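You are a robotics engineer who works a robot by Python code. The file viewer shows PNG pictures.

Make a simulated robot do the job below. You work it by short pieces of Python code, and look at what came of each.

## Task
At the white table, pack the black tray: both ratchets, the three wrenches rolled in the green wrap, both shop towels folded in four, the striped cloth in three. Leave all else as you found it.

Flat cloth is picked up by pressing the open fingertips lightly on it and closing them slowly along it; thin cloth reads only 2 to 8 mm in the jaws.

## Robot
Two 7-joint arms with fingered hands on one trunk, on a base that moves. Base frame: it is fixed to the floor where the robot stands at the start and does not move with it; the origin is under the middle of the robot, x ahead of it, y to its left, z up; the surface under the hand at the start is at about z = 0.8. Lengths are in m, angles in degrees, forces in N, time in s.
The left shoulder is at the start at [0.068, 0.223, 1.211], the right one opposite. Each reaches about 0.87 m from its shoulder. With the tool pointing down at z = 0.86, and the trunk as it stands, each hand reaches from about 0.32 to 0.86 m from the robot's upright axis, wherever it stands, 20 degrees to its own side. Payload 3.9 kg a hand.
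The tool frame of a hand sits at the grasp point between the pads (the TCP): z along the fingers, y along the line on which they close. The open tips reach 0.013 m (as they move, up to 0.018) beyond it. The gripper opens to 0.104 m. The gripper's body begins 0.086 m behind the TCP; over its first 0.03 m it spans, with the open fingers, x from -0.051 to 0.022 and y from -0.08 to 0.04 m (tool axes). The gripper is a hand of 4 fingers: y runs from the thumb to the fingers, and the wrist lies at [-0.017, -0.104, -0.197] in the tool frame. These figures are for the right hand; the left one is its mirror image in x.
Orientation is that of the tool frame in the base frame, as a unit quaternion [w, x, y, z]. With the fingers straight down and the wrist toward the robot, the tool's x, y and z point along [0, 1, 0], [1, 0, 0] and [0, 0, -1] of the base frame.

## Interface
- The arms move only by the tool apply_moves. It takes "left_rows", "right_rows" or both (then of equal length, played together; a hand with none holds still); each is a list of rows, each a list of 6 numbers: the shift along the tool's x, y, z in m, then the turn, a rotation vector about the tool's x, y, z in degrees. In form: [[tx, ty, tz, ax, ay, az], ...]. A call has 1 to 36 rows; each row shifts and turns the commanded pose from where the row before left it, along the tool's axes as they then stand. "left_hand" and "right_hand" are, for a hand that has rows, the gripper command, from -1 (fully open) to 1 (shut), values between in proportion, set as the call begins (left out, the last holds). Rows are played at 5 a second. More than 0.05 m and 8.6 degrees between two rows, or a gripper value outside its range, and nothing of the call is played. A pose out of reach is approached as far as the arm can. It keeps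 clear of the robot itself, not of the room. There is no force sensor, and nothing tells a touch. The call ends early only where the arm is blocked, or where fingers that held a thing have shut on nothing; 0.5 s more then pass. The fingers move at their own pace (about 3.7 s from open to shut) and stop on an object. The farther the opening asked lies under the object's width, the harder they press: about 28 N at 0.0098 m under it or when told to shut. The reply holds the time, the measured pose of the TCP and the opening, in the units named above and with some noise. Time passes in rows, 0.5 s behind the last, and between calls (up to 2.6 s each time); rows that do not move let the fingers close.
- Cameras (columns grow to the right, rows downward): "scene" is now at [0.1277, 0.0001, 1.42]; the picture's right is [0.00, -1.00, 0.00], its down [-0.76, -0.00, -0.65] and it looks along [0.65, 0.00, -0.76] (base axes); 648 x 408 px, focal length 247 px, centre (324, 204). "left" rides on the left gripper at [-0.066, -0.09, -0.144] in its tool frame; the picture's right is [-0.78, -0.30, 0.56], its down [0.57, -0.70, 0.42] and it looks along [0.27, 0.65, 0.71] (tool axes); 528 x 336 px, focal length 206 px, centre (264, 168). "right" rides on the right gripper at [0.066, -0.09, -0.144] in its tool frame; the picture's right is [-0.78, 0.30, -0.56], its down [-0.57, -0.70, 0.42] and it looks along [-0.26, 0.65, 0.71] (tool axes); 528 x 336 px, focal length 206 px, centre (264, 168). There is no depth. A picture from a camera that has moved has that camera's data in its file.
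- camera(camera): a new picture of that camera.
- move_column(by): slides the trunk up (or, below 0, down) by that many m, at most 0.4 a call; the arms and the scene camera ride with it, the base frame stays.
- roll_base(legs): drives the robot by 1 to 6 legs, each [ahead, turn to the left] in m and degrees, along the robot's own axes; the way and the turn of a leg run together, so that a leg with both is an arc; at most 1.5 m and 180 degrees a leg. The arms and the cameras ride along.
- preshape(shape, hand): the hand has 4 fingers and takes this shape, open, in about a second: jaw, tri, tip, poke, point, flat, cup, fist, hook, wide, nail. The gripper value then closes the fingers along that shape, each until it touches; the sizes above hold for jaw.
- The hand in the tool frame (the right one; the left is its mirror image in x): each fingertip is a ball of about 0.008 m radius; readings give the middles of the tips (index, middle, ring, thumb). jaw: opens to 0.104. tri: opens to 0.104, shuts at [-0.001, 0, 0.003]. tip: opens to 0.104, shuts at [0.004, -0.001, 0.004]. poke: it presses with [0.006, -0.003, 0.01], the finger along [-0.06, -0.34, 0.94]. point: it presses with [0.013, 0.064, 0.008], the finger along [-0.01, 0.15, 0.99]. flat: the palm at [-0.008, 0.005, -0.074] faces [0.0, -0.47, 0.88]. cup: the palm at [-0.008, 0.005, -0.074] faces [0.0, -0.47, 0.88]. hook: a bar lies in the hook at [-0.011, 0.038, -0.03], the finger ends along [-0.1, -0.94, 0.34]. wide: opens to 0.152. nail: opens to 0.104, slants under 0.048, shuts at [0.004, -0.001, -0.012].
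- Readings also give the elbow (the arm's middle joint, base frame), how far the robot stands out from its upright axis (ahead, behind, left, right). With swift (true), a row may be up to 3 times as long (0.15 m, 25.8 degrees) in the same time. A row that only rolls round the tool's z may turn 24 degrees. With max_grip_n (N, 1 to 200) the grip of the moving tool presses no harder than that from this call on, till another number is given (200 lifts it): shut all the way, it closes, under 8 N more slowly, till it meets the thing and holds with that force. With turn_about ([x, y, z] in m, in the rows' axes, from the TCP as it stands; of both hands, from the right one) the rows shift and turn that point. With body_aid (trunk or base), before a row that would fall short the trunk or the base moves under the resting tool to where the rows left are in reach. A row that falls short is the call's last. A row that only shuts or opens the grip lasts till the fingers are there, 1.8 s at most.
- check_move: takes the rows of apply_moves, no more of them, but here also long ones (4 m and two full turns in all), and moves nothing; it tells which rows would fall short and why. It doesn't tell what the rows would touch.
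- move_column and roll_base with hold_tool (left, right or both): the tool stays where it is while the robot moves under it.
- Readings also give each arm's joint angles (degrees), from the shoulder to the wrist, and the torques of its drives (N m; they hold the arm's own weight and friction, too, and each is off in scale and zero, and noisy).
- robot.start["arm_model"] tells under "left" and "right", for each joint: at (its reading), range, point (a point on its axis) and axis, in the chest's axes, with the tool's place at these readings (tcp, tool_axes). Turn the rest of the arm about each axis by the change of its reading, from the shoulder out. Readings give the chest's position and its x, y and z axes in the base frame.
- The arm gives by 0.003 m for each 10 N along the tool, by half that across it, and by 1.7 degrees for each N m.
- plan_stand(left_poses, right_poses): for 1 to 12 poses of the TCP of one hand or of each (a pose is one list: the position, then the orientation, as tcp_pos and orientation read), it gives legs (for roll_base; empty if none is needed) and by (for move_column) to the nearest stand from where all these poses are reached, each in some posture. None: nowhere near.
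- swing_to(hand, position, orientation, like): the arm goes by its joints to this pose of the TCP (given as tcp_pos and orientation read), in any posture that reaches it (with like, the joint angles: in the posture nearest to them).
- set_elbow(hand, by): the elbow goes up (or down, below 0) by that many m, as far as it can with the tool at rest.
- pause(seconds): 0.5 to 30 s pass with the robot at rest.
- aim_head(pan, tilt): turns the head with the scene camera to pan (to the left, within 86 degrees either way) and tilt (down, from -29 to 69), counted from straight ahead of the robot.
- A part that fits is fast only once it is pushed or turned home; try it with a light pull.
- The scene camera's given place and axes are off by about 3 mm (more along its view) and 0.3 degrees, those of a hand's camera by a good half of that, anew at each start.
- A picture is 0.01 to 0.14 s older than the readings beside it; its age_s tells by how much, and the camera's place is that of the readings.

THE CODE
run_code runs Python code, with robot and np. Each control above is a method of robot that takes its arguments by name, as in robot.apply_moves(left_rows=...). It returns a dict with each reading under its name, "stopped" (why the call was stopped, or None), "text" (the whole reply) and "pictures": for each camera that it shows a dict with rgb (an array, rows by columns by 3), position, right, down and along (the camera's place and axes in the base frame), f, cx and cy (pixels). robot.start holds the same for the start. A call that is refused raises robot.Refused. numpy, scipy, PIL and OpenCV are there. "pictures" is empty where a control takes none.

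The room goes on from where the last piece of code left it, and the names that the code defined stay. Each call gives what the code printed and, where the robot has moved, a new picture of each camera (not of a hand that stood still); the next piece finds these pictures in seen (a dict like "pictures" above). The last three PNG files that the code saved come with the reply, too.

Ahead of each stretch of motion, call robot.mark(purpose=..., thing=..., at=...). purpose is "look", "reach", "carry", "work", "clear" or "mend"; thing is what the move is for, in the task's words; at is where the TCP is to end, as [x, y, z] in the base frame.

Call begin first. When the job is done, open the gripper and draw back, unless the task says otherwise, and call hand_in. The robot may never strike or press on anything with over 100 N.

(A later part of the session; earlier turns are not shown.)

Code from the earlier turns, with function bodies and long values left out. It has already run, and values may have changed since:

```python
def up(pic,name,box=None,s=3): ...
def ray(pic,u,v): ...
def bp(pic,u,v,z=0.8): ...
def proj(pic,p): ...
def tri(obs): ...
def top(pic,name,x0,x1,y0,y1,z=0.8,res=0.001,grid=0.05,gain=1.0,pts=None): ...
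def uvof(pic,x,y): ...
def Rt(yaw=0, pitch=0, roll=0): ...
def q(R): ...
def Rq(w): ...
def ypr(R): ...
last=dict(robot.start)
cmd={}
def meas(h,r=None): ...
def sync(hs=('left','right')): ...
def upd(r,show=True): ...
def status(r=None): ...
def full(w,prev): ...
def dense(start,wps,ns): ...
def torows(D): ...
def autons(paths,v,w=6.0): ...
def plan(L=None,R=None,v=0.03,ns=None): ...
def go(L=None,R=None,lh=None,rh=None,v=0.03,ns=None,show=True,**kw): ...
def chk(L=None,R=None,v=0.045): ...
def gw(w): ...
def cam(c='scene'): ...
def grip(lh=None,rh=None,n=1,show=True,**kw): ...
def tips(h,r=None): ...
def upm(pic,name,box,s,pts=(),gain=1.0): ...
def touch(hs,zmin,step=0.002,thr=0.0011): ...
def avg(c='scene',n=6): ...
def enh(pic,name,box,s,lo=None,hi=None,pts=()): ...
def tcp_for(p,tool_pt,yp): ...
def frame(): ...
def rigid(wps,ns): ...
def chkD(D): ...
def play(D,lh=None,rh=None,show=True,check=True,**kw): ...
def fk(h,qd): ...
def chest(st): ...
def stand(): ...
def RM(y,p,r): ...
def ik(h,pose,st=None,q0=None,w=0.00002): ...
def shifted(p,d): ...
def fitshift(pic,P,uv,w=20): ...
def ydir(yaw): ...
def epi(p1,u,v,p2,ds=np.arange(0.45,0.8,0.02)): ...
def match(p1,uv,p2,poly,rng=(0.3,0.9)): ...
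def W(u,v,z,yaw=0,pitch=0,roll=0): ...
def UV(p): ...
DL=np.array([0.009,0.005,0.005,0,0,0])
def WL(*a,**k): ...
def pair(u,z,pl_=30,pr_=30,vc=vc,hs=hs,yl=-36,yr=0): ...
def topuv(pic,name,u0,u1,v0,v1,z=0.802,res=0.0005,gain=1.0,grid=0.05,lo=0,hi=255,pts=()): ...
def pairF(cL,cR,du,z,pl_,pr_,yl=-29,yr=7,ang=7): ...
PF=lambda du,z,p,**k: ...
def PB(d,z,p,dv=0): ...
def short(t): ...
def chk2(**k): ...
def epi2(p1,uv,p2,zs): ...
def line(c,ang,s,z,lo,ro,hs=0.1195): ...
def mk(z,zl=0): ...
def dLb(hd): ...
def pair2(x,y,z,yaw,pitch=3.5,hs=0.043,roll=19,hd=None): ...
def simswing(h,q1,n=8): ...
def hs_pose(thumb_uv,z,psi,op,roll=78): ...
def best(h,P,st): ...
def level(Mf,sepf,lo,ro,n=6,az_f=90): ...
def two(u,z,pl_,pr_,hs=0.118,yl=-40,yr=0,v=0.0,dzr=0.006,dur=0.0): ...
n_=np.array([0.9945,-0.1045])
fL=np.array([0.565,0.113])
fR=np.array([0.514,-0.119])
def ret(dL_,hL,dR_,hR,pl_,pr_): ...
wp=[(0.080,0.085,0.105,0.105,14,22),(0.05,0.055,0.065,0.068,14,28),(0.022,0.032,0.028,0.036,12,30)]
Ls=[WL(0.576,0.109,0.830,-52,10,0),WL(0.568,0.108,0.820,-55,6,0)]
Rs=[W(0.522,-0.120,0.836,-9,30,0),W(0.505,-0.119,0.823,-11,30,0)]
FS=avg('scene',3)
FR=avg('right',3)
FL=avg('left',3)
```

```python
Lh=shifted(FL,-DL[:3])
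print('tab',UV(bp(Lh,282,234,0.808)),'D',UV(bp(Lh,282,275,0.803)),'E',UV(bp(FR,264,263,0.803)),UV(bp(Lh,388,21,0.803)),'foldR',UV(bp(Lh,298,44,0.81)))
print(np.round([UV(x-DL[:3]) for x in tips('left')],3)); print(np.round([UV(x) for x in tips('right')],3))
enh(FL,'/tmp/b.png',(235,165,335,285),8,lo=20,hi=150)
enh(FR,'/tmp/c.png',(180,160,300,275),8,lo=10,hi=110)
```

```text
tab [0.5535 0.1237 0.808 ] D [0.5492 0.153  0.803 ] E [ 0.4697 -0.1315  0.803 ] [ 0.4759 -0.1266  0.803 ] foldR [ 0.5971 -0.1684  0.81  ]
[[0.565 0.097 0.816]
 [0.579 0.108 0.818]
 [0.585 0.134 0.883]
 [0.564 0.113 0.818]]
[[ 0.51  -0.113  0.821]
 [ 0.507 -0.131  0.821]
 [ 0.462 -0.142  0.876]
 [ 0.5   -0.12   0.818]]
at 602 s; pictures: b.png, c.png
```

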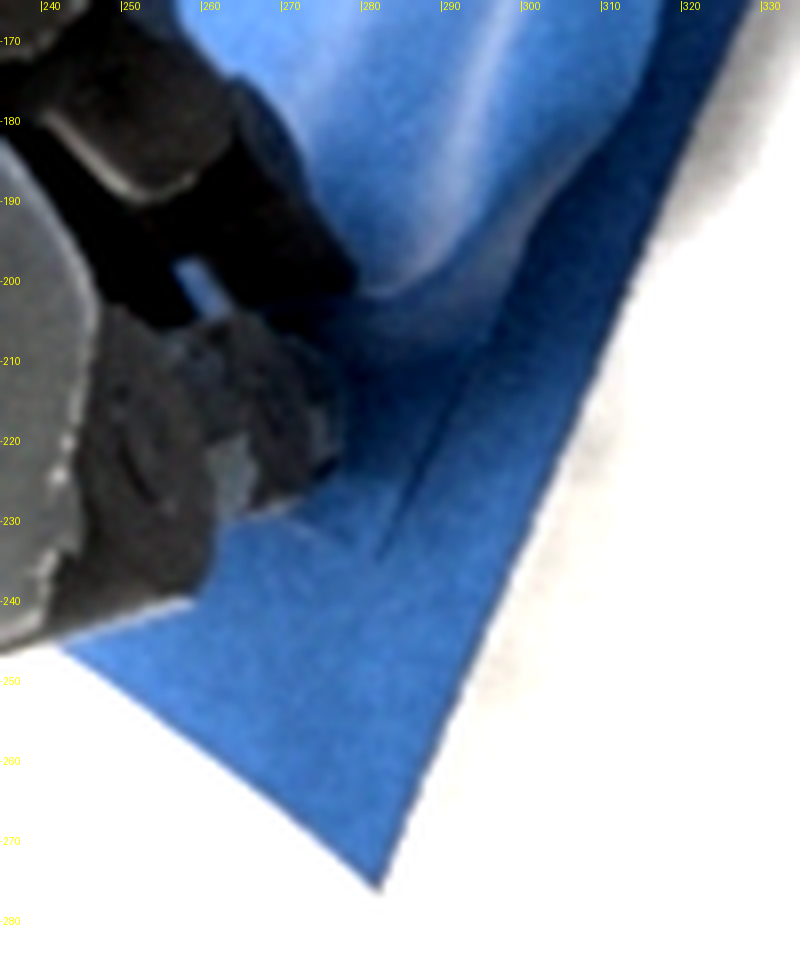

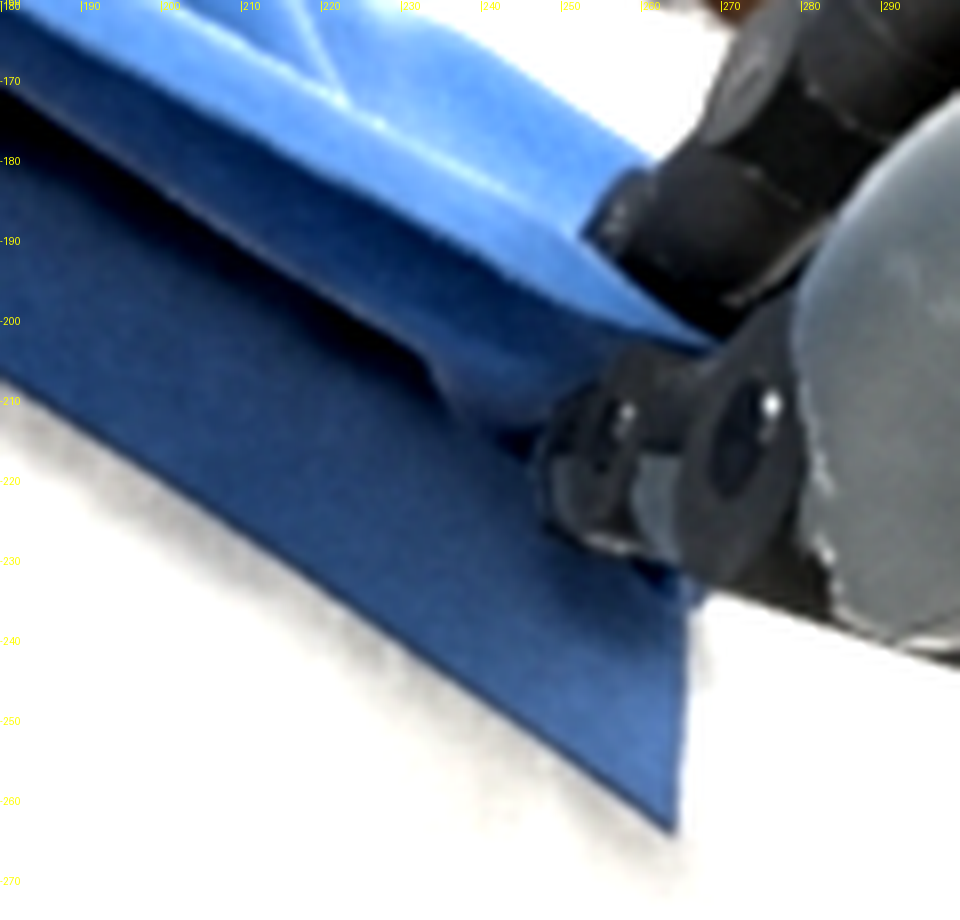

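```python
robot.mark(purpose='clear',thing='let go of the blue shop towel corners',at=[float(x) for x in W(0.465,-0.113,0.85)[:3]])
r=go(L=[WL(0.574,0.108,0.816,-57,3,0)],ns=[2],show=False)
touch(['left'],0.812,thr=0.0006)
c=cmd['left'].copy(); yv=np.array([np.cos(np.radians(c[3])),np.sin(np.radians(c[3]))])
a=c.copy(); a[:2]-=0.017*yv; a[2]+=0.0005
b=a.copy(); b[2]+=0.03; b[:2]-=0.004*yv
Rs=[W(0.494,-0.117,0.822,-11,14,0),W(0.470,-0.113,0.821,-11,8,0),W(0.458,-0.111,0.85,-11,8,0)]
r=go(L=[list(a),list(a),list(b)],R=Rs,ns=[7,3,3],lh=gw(0.034),rh=gw(0.022))
FS=avg('scene',3); FR=avg('right',3); FL=avg('left',3)
topuv(FS,'/tmp/a.png',0.42,0.74,-0.22,0.22,z=0.803,res=0.0005)
upm(FL,'/tmp/b.png',(220,0,460,300),3.3,gain=1.4)
upm(FR,'/tmp/c.png',(0,30,330,300),3,gain=1.9)
```

```text
left cmd z 0.8190 err 2.8 mm
left pos [0.622  0.2414 0.8494] ypr [-41.2   2.9  -0. ] err mm [ 0.9  2.  -0.1] w 0.035 tri q [32, 53, -45, 105, 68, -50, -13]
right pos [ 0.5751 -0.0225  0.8504] ypr [ 4.8  8.  -0.2] err mm [-0.3 -0.8  0.4] w 0.0224 tri q [-8, 15, -40, 123, -28, -79, 51]
t 606.6 base [0.1045, -0.0388, 15.7] chest z 1.2093
at 607 s; pictures: scene, right, left, a.png, b.png, c.png
```

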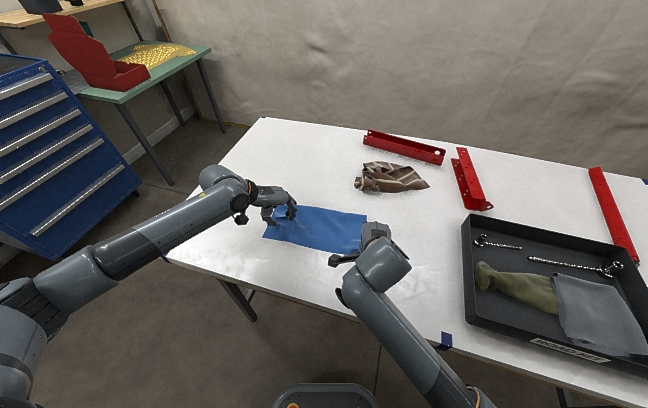

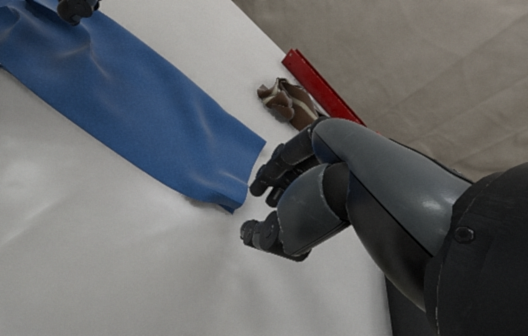

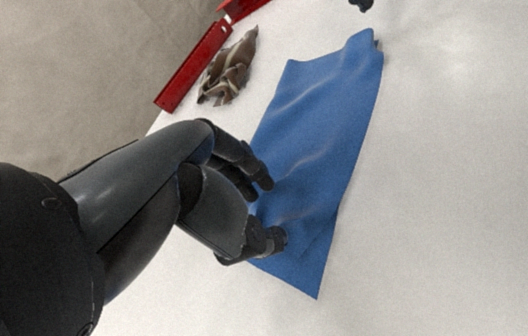

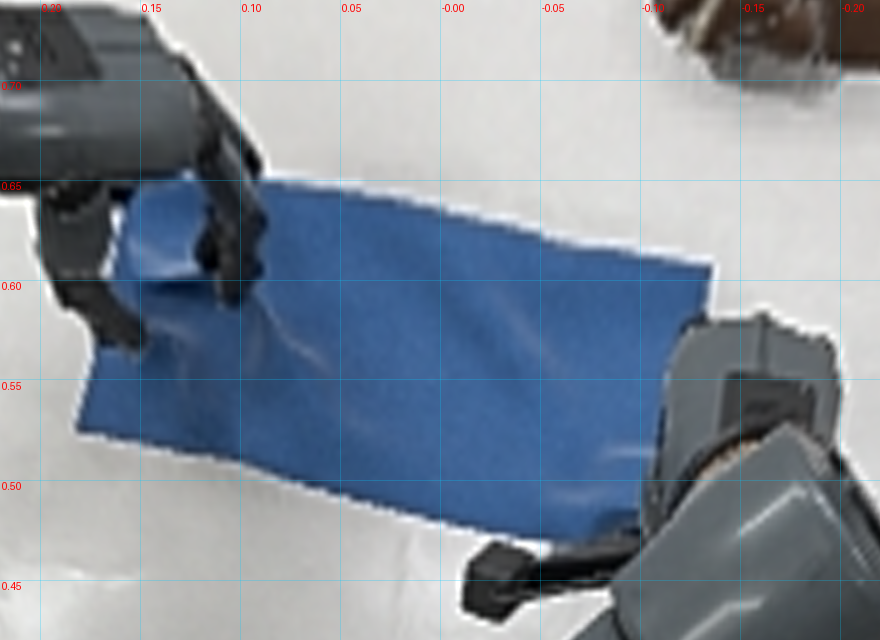

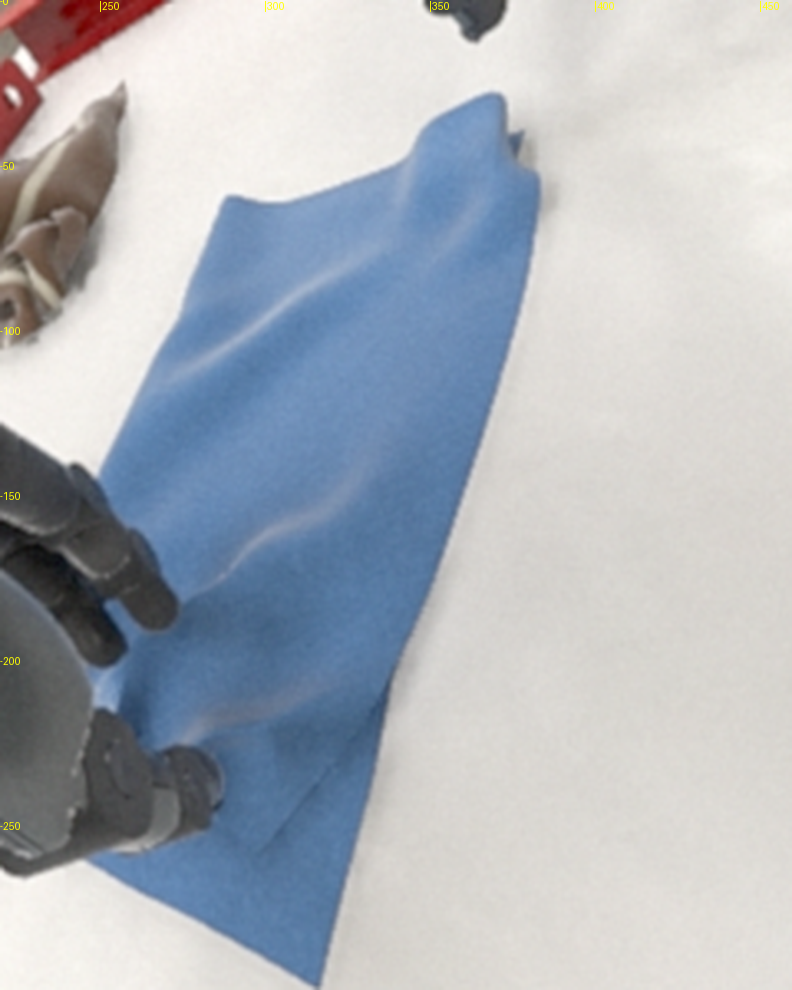

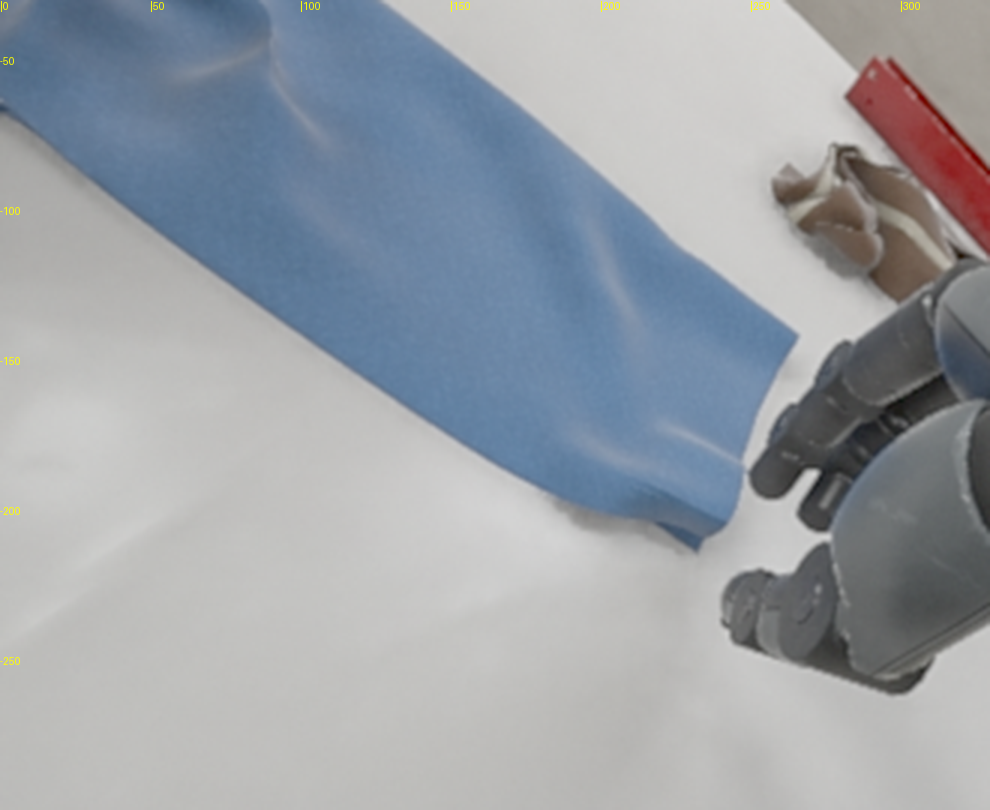

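```python
FS=avg('scene',6); FL=avg('left',6); FR=avg('right',6)
topuv(shifted(FL,-DL[:3]),'/tmp/b.png',0.44,0.70,-0.16,0.22,z=0.806,res=0.0004,lo=20,hi=200)
topuv(FS,'/tmp/a.png',0.44,0.70,-0.16,0.22,z=0.805,res=0.0004,lo=20,hi=200)
topuv(FR,'/tmp/c.png',0.44,0.70,-0.16,0.22,z=0.805,res=0.0004,lo=10,hi=150)
```

```text
at 607 s; pictures: b.png, a.png, c.png
```

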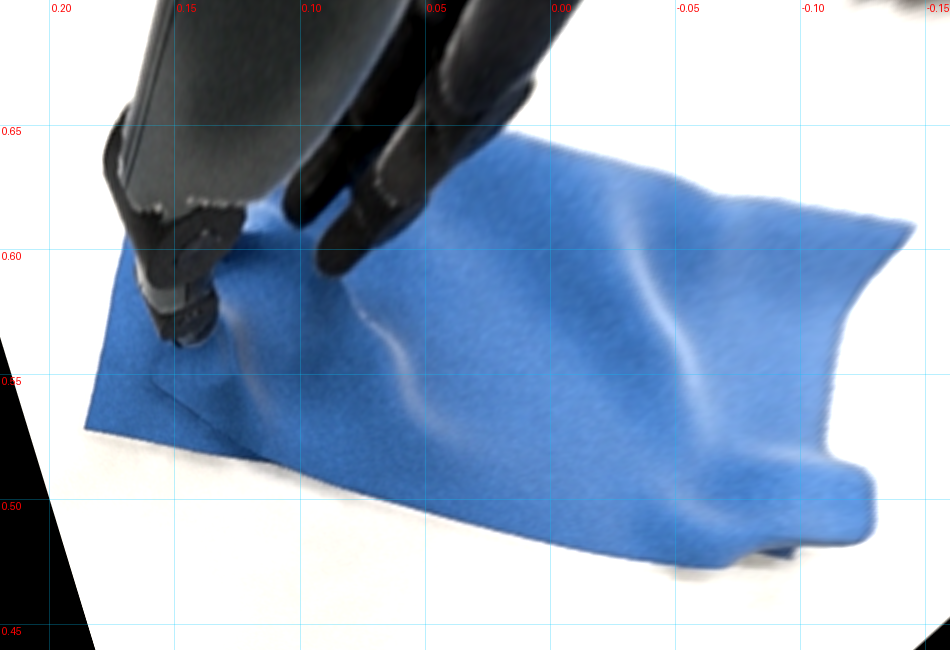

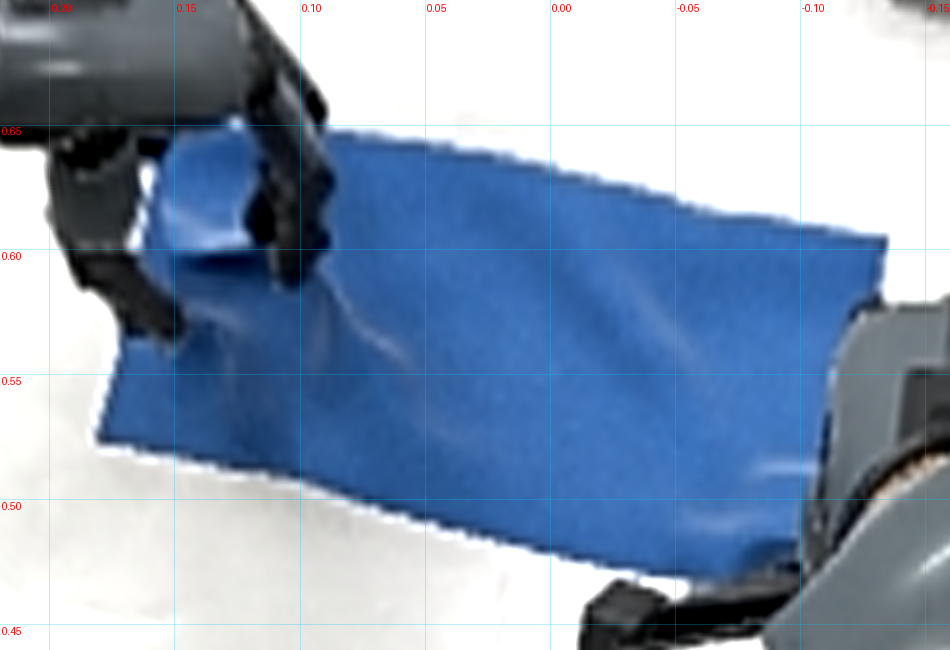

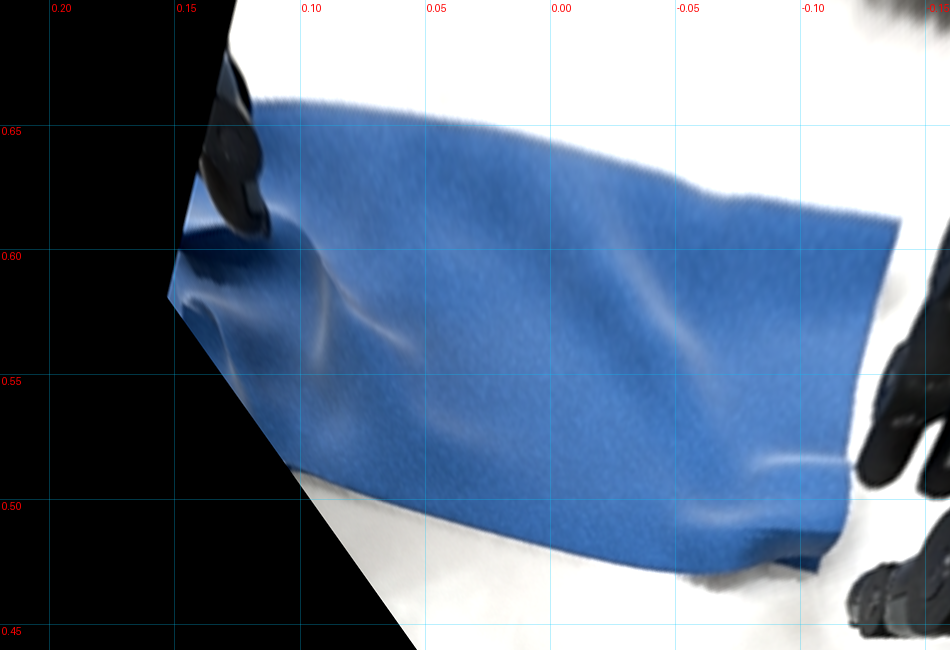

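```python
Rp=[W(0.52,-0.07,0.875,25,4,3),W(0.592,0.005,0.86,68,2.5,5),W(0.604,0.014,0.835,77,2.5,5),W(0.604,0.014,0.820,77,2.5,5)]
Lp=[WL(0.56,0.145,0.856,-72,-2,0),WL(0.561,0.165,0.852,-95,-10,0),WL(0.561,0.170,0.840,-103,-12,0),WL(0.561,0.170,0.828,-103,-12,0)]
print(chk2(L=Lp,R=Rp))
robot.mark(purpose='reach',thing='blue shop towel: pin its middle, smooth its corner',at=[float(x) for x in Rp[-1][:3]])
r=go(L=Lp,R=Rp,lh=gw(0.04),rh=gw(0.044),v=0.025)
touch(['right'],0.806,thr=0.0018)
touch(['left'],0.818,step=0.0012,thr=0.0005)
FL=avg('left',3); FR=avg('right',3)
upm(FL,'/tmp/b.png',(200,100,400,300),4,gain=1.4)
```

```text
every row is in reach
left pos [0.608  0.2837 0.8328] ypr [-86.9 -12.1   0.3] err mm [ 0.4  2.  -0.2] w 0.0398 tri q [48, 48, -52, 86, 89, -76, -65]
right pos [0.6813 0.1372 0.8201] ypr [92.5  2.2  5.2] err mm [-0.9 -0.9  0.1] w 0.0431 tri q [43, 17, -36, 72, 67, -69, -41]
t 610.6 base [0.1045, -0.0388, 15.7] chest z 1.2106
right cmd z 0.8180 err 0.0 mm
right cmd z 0.8160 err 0.3 mm
right cmd z 0.8140 err -0.1 mm
right cmd z 0.8120 err -0.1 mm
right cmd z 0.8100 err 1.3 mm
right cmd z 0.8080 err 3.0 mm
left cmd z 0.8318 err 0.7 mm
at 615 s; pictures: scene, right, left, b.png
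```

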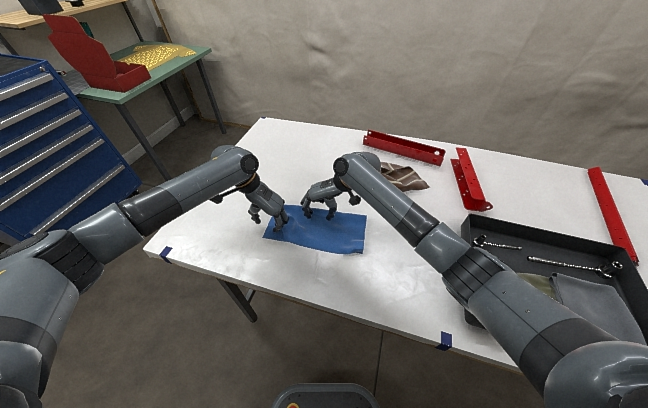

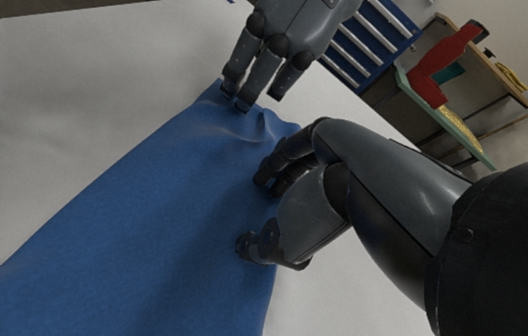

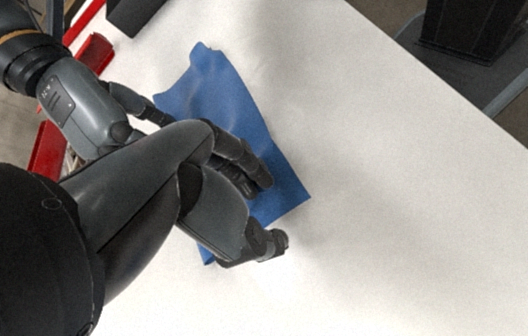

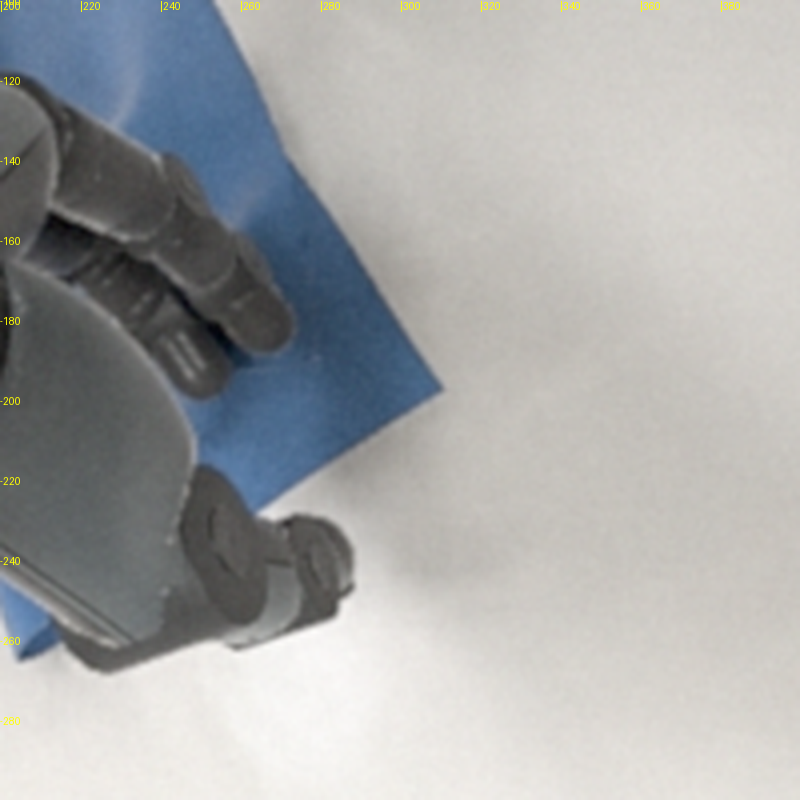

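```python
touch(['left'],0.820,step=0.0015,thr=0.0010)
c=cmd['left'].copy(); print(c[2],meas('left')[2])
a=np.array(WL(0.561-0.018,0.170+0.028,0.8,-103,-12,0)); a[2]=c[2]+0.0005
robot.mark(purpose='work',thing='smooth the corner of the blue shop towel',at=[float(x) for x in a[:3]])
r=go(L=[list(a)],ns=[7])
FL=avg('left',3); FR=avg('right',3); FS=avg('scene',4)
upm(FL,'/tmp/b.png',(180,80,380,280),4,gain=1.4)
topuv(FS,'/tmp/a.png',0.44,0.70,-0.16,0.22,z=0.805,res=0.0004,lo=20,hi=200)
upm(FR,'/tmp/c.png',(150,50,330,200),5,gain=1.8)
```

```text
left cmd z 0.8303 err 0.6 mm
left cmd z 0.8288 err 0.6 mm
left cmd z 0.8273 err 0.6 mm
left cmd z 0.8258 err 1.7 mm
0.8258000000000002 0.8275
left pos [0.5843 0.3037 0.8276] ypr [-86.8 -11.6   0.6] err mm [ 1.6 -0.   1.3] w 0.0409 tri q [44, 52, -50, 90, 90, -75, -66]
right pos [0.6809 0.1377 0.8114] ypr [92.7  2.1  5. ] err mm [-1.3 -0.4  3.4] w 0.0428 tri q [43, 16, -36, 70, 67, -68, -42]
t 619.6 base [0.1045, -0.0388, 15.7] chest z 1.2107
at 620 s; pictures: scene, left, b.png, a.png, c.png
```

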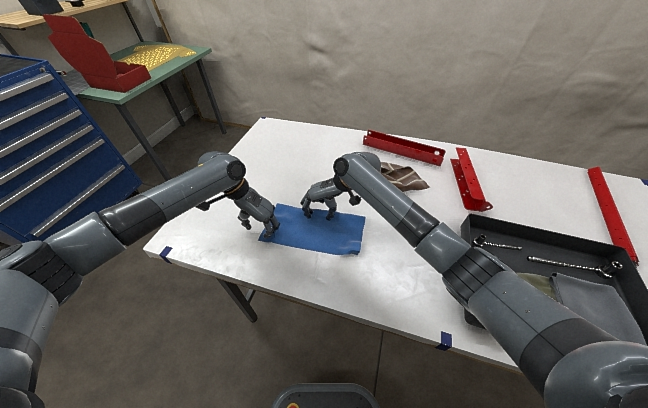

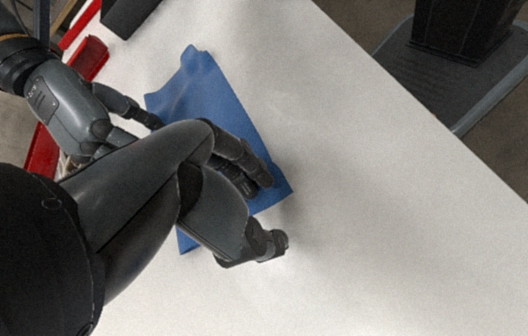

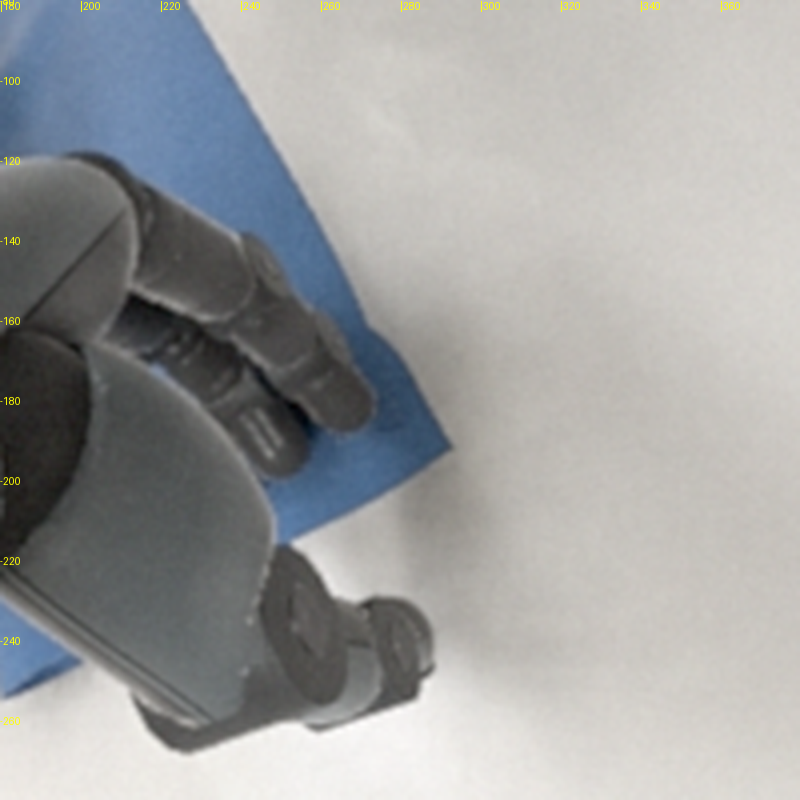

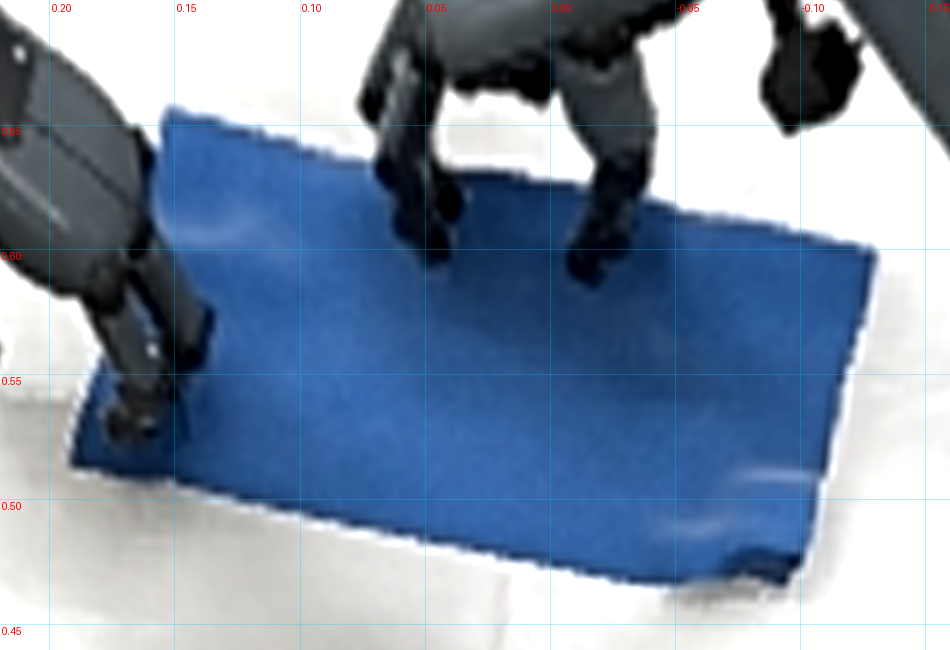

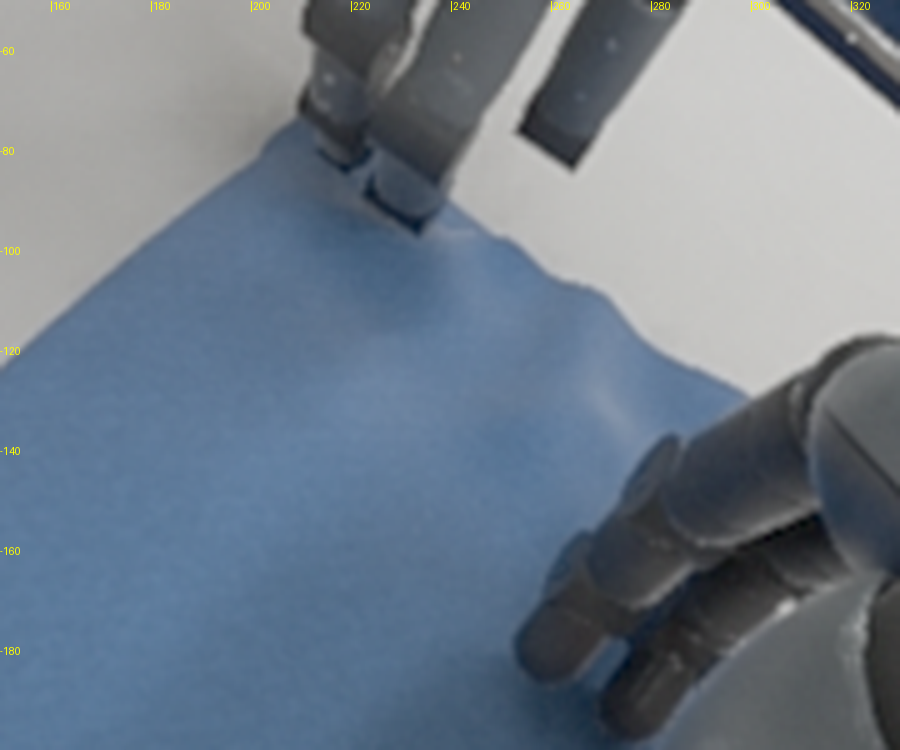

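```python
c=cmd['left'].copy(); a=c.copy(); a[2]+=0.02
Lp=[list(a),WL(0.525,0.10,0.85,-104,-2,4),WL(0.518,0.047,0.835,-104,2.5,5),WL(0.518,0.046,0.820,-104,2.5,5)]
rc=cmd['right'].copy(); ru=rc.copy(); ru[2]=0.822
Rp=[list(rc),list(ru),W(0.604,0.023,0.822,76,2.5,5),W(0.604,0.023,0.815,76,2.5,5)]
print(chk2(L=Lp,R=Rp))
robot.mark(purpose='reach',thing='blue shop towel, its middle line for the second fold',at=[float(x) for x in Lp[-1][:3]])
r=go(L=Lp,R=Rp,lh=gw(0.044),ns=[2,4,3,2])
touch(['left','right'],0.804,thr=0.0022)
FL=avg('left',3); FR=avg('right',3); FS=avg('scene',4)
topuv(FS,'/tmp/a.png',0.44,0.70,-0.16,0.22,z=0.805,res=0.0004,lo=20,hi=200)
print(np.round([UV(x-DL[:3]) for x in tips('left')],4)); print(np.round([UV(x) for x in tips('right')],4))
```

```text
every row is in reach
left pos [0.6007 0.1529 0.8248] ypr [-88.2   2.5   5. ] err mm [ 1.   2.2 -0.2] w 0.044 tri q [42, 42, -50, 94, 89, -65, -62]
right pos [0.6792 0.1463 0.8154] ypr [92.   2.2  5.1] err mm [-0.5 -0.5  0.4] w 0.0442 tri q [43, 16, -36, 71, 66, -68, -40]
t 622.8 base [0.1045, -0.0388, 15.7] chest z 1.2106
left cmd z 0.8230 err -0.4 mm
right cmd z 0.8130 err 0.4 mm
left cmd z 0.8210 err 0.5 mm
right cmd z 0.8110 err 0.5 mm
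left cmd z 0.8190 err 2.8 mm
right cmd z 0.8090 err 2.2 mm
[[0.5042 0.0203 0.8136]
 [0.5229 0.0156 0.8156]
 [0.546  0.0512 0.8728]
 [0.5265 0.0772 0.8128]]
[[ 0.6009  0.0542  0.8092]
 [ 0.6207  0.0501  0.8073]
 [ 0.6345  0.0053  0.8625]
 [ 0.5949 -0.007   0.807 ]]
at 625 s; pictures: scene, right, left, a.png
```

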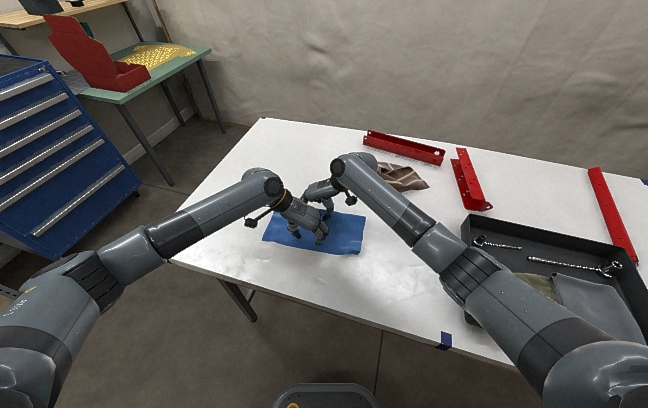

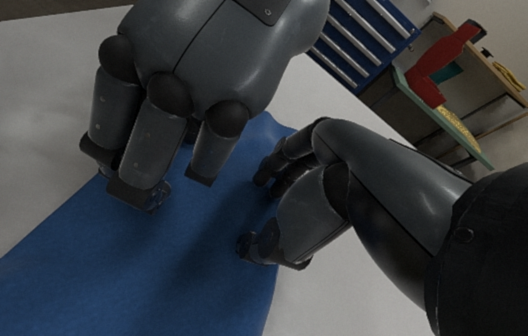

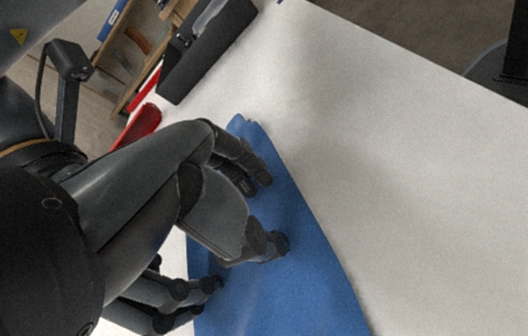

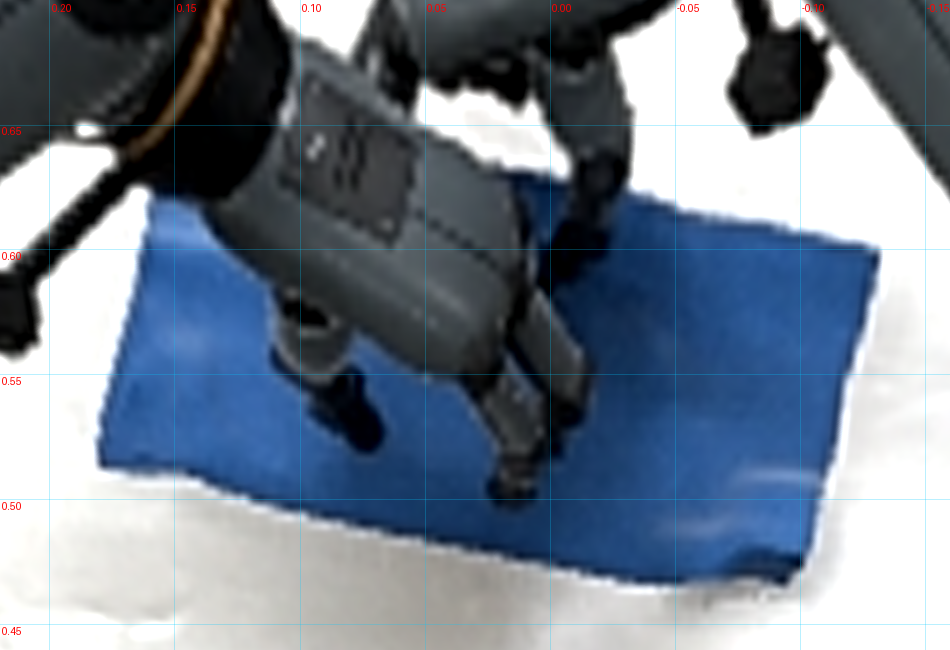

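```python
robot.mark(purpose='work',thing='pinch the middle of the folded blue shop towel',at=[float(x) for x in cmd['right'][:3]])
l0=cmd['left'].copy(); r0=cmd['right'].copy(); l1=l0.copy(); r1=r0.copy(); l1[2]+=0.002; r1[2]+=0.0015
r=go(L=[list(l0),list(l1)],R=[list(r0),list(r1)],ns=[8,4],lh=1.0,rh=1.0)
for h in ('left','right'):
    ft=np.array(last[h+'_fingertips']); print(h,ft[0,1]-ft[3,1],ft[1,1]-ft[3,1])
FL=avg('left',3); FR=avg('right',3); FS=avg('scene',4)
topuv(FS,'/tmp/a.png',0.44,0.70,-0.16,0.22,z=0.805,res=0.0004,lo=20,hi=200)
upm(FL,'/tmp/b.png',(180,110,380,336),4,gain=1.4)
upm(FR,'/tmp/c.png',(80,110,330,300),4,gain=1.9)
```

```text
left pos [0.601  0.1529 0.8215] ypr [-88.2   2.5   5.1] err mm [1.3 2.2 0.5] w 0.0 tri q [41, 41, -51, 94, 89, -64, -62]
right pos [0.6782 0.1463 0.8118] ypr [91.7  2.4  5.1] err mm [-1.5 -0.5  1.3] w 0.0 tri q [42, 15, -36, 70, 66, -68, -40]
t 629.5 base [0.1045, -0.0388, 15.7] chest z 1.2105
left 0.0125 0.0101
right 0.015300000000000001 0.0146
at 630 s; pictures: scene, right, left, a.png, b.png, c.png
```

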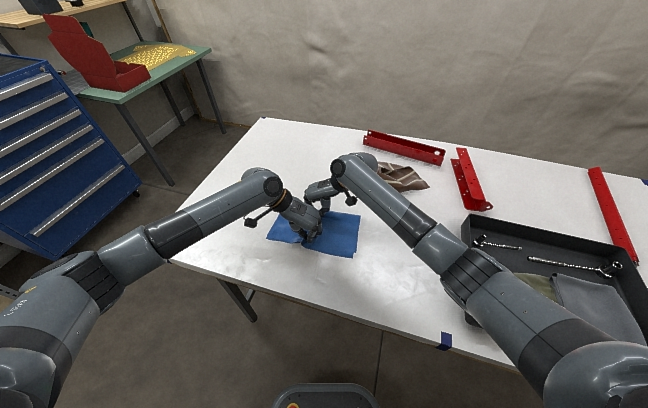

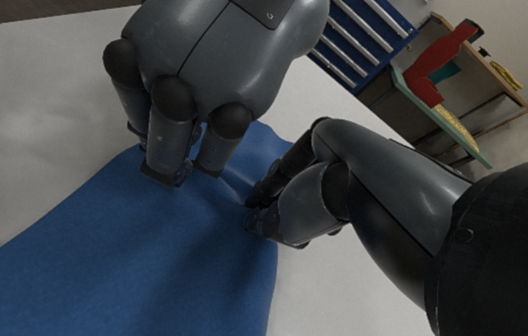

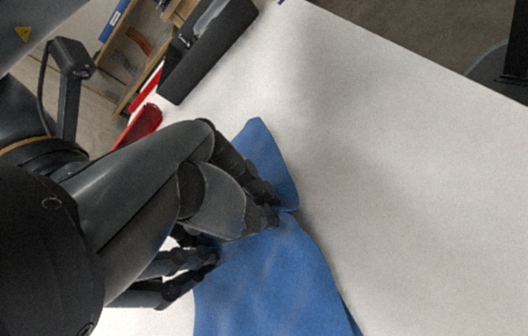

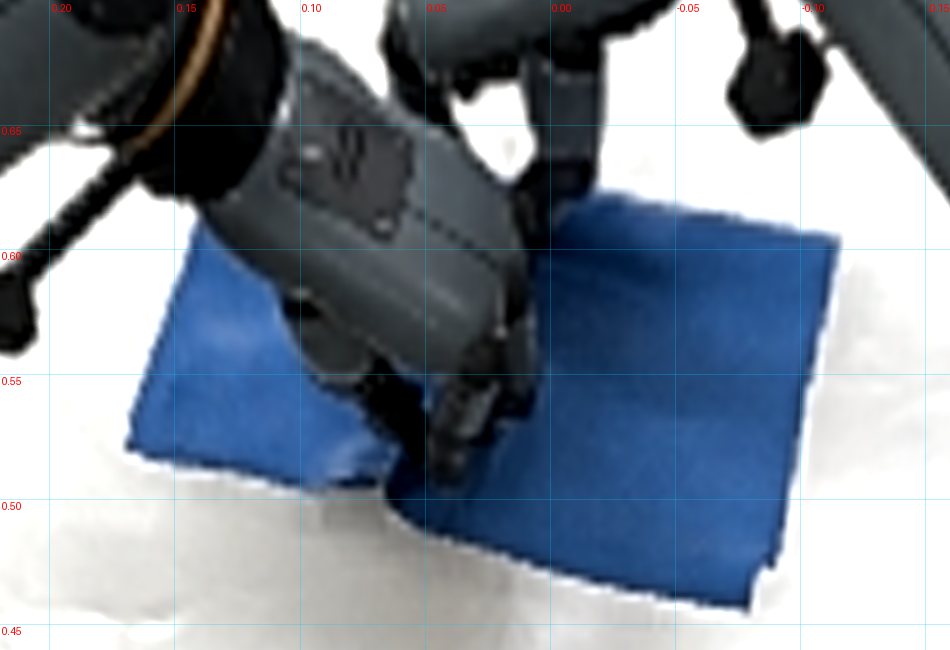

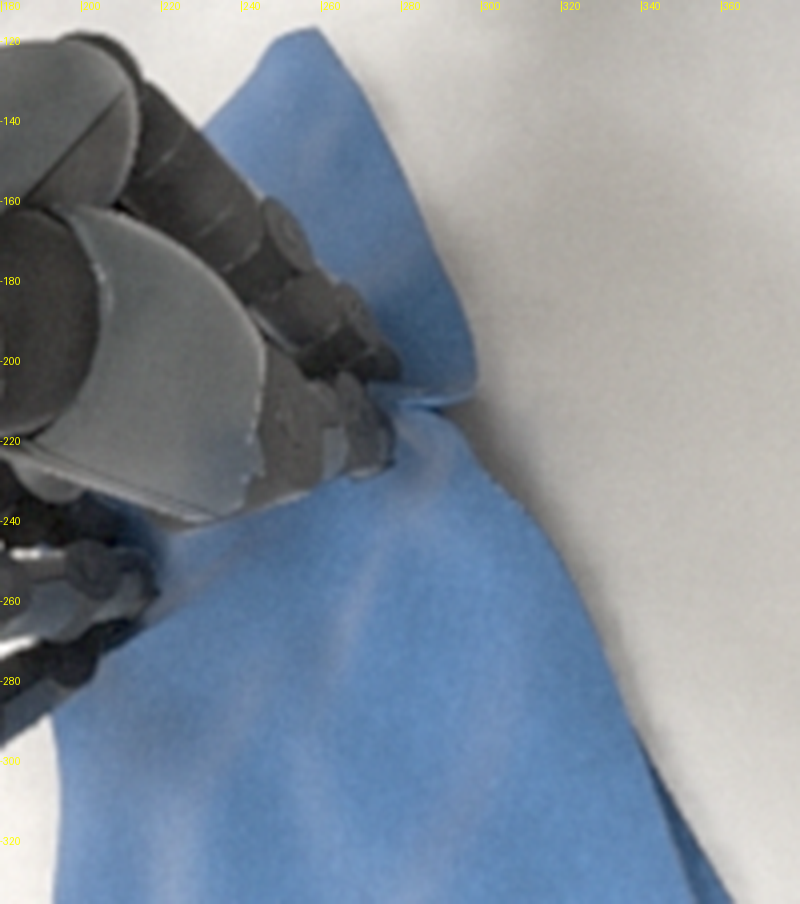

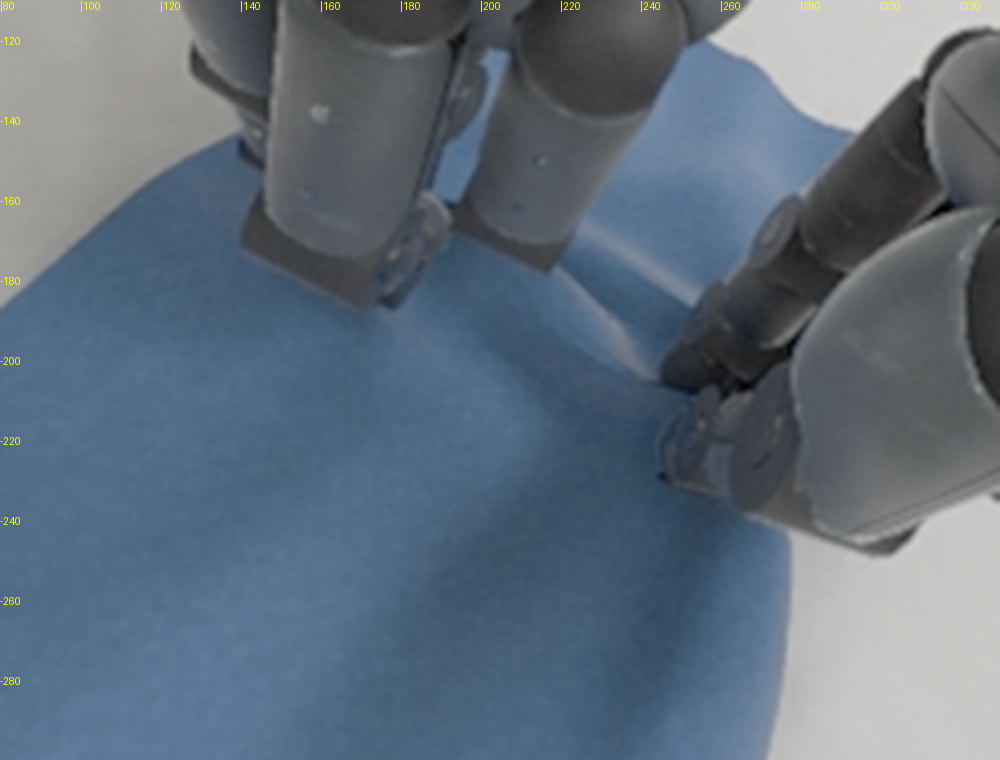

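```python
robot.mark(purpose='work',thing='fold the blue shop towel in four: lift its middle',at=[float(x) for x in cmd['right'][:2]]+[0.97])
l1=cmd['left'].copy(); r1=cmd['right'].copy(); l1[2]+=0.06; r1[2]+=0.06
r=go(L=[list(l1)],R=[list(r1)],ns=[7])
for h in ('left','right'):
    ft=np.array(last[h+'_fingertips']); print(h,ft[0,1]-ft[3,1],ft[1,1]-ft[3,1])
FL=avg('left',3); FR=avg('right',3); FS=avg('scene',4)
upm(FS,'/tmp/a.png',(250,170,380,270),8,gain=1.4)
upm(FL,'/tmp/b.png',(180,110,380,336),4,gain=1.4)
upm(FR,'/tmp/c.png',(80,110,330,336),4,gain=1.9)
```

```text
left pos [0.6005 0.1523 0.8804] ypr [-88.2   2.5   5.1] err mm [ 0.8  1.6 -0.6] w 0.0 tri q [44, 45, -47, 100, 91, -68, -57]
right pos [0.6797 0.1461 0.8714] ypr [91.5  2.2  5. ] err mm [-0.  -0.7  0.9] w 0.0 tri q [44, 18, -34, 78, 66, -73, -34]
t 631.3 base [0.1045, -0.0388, 15.7] chest z 1.2105
left 0.0125 0.0101
right 0.0154 0.014
at 639 s; pictures: scene, right, left, a.png, b.png, c.png
```

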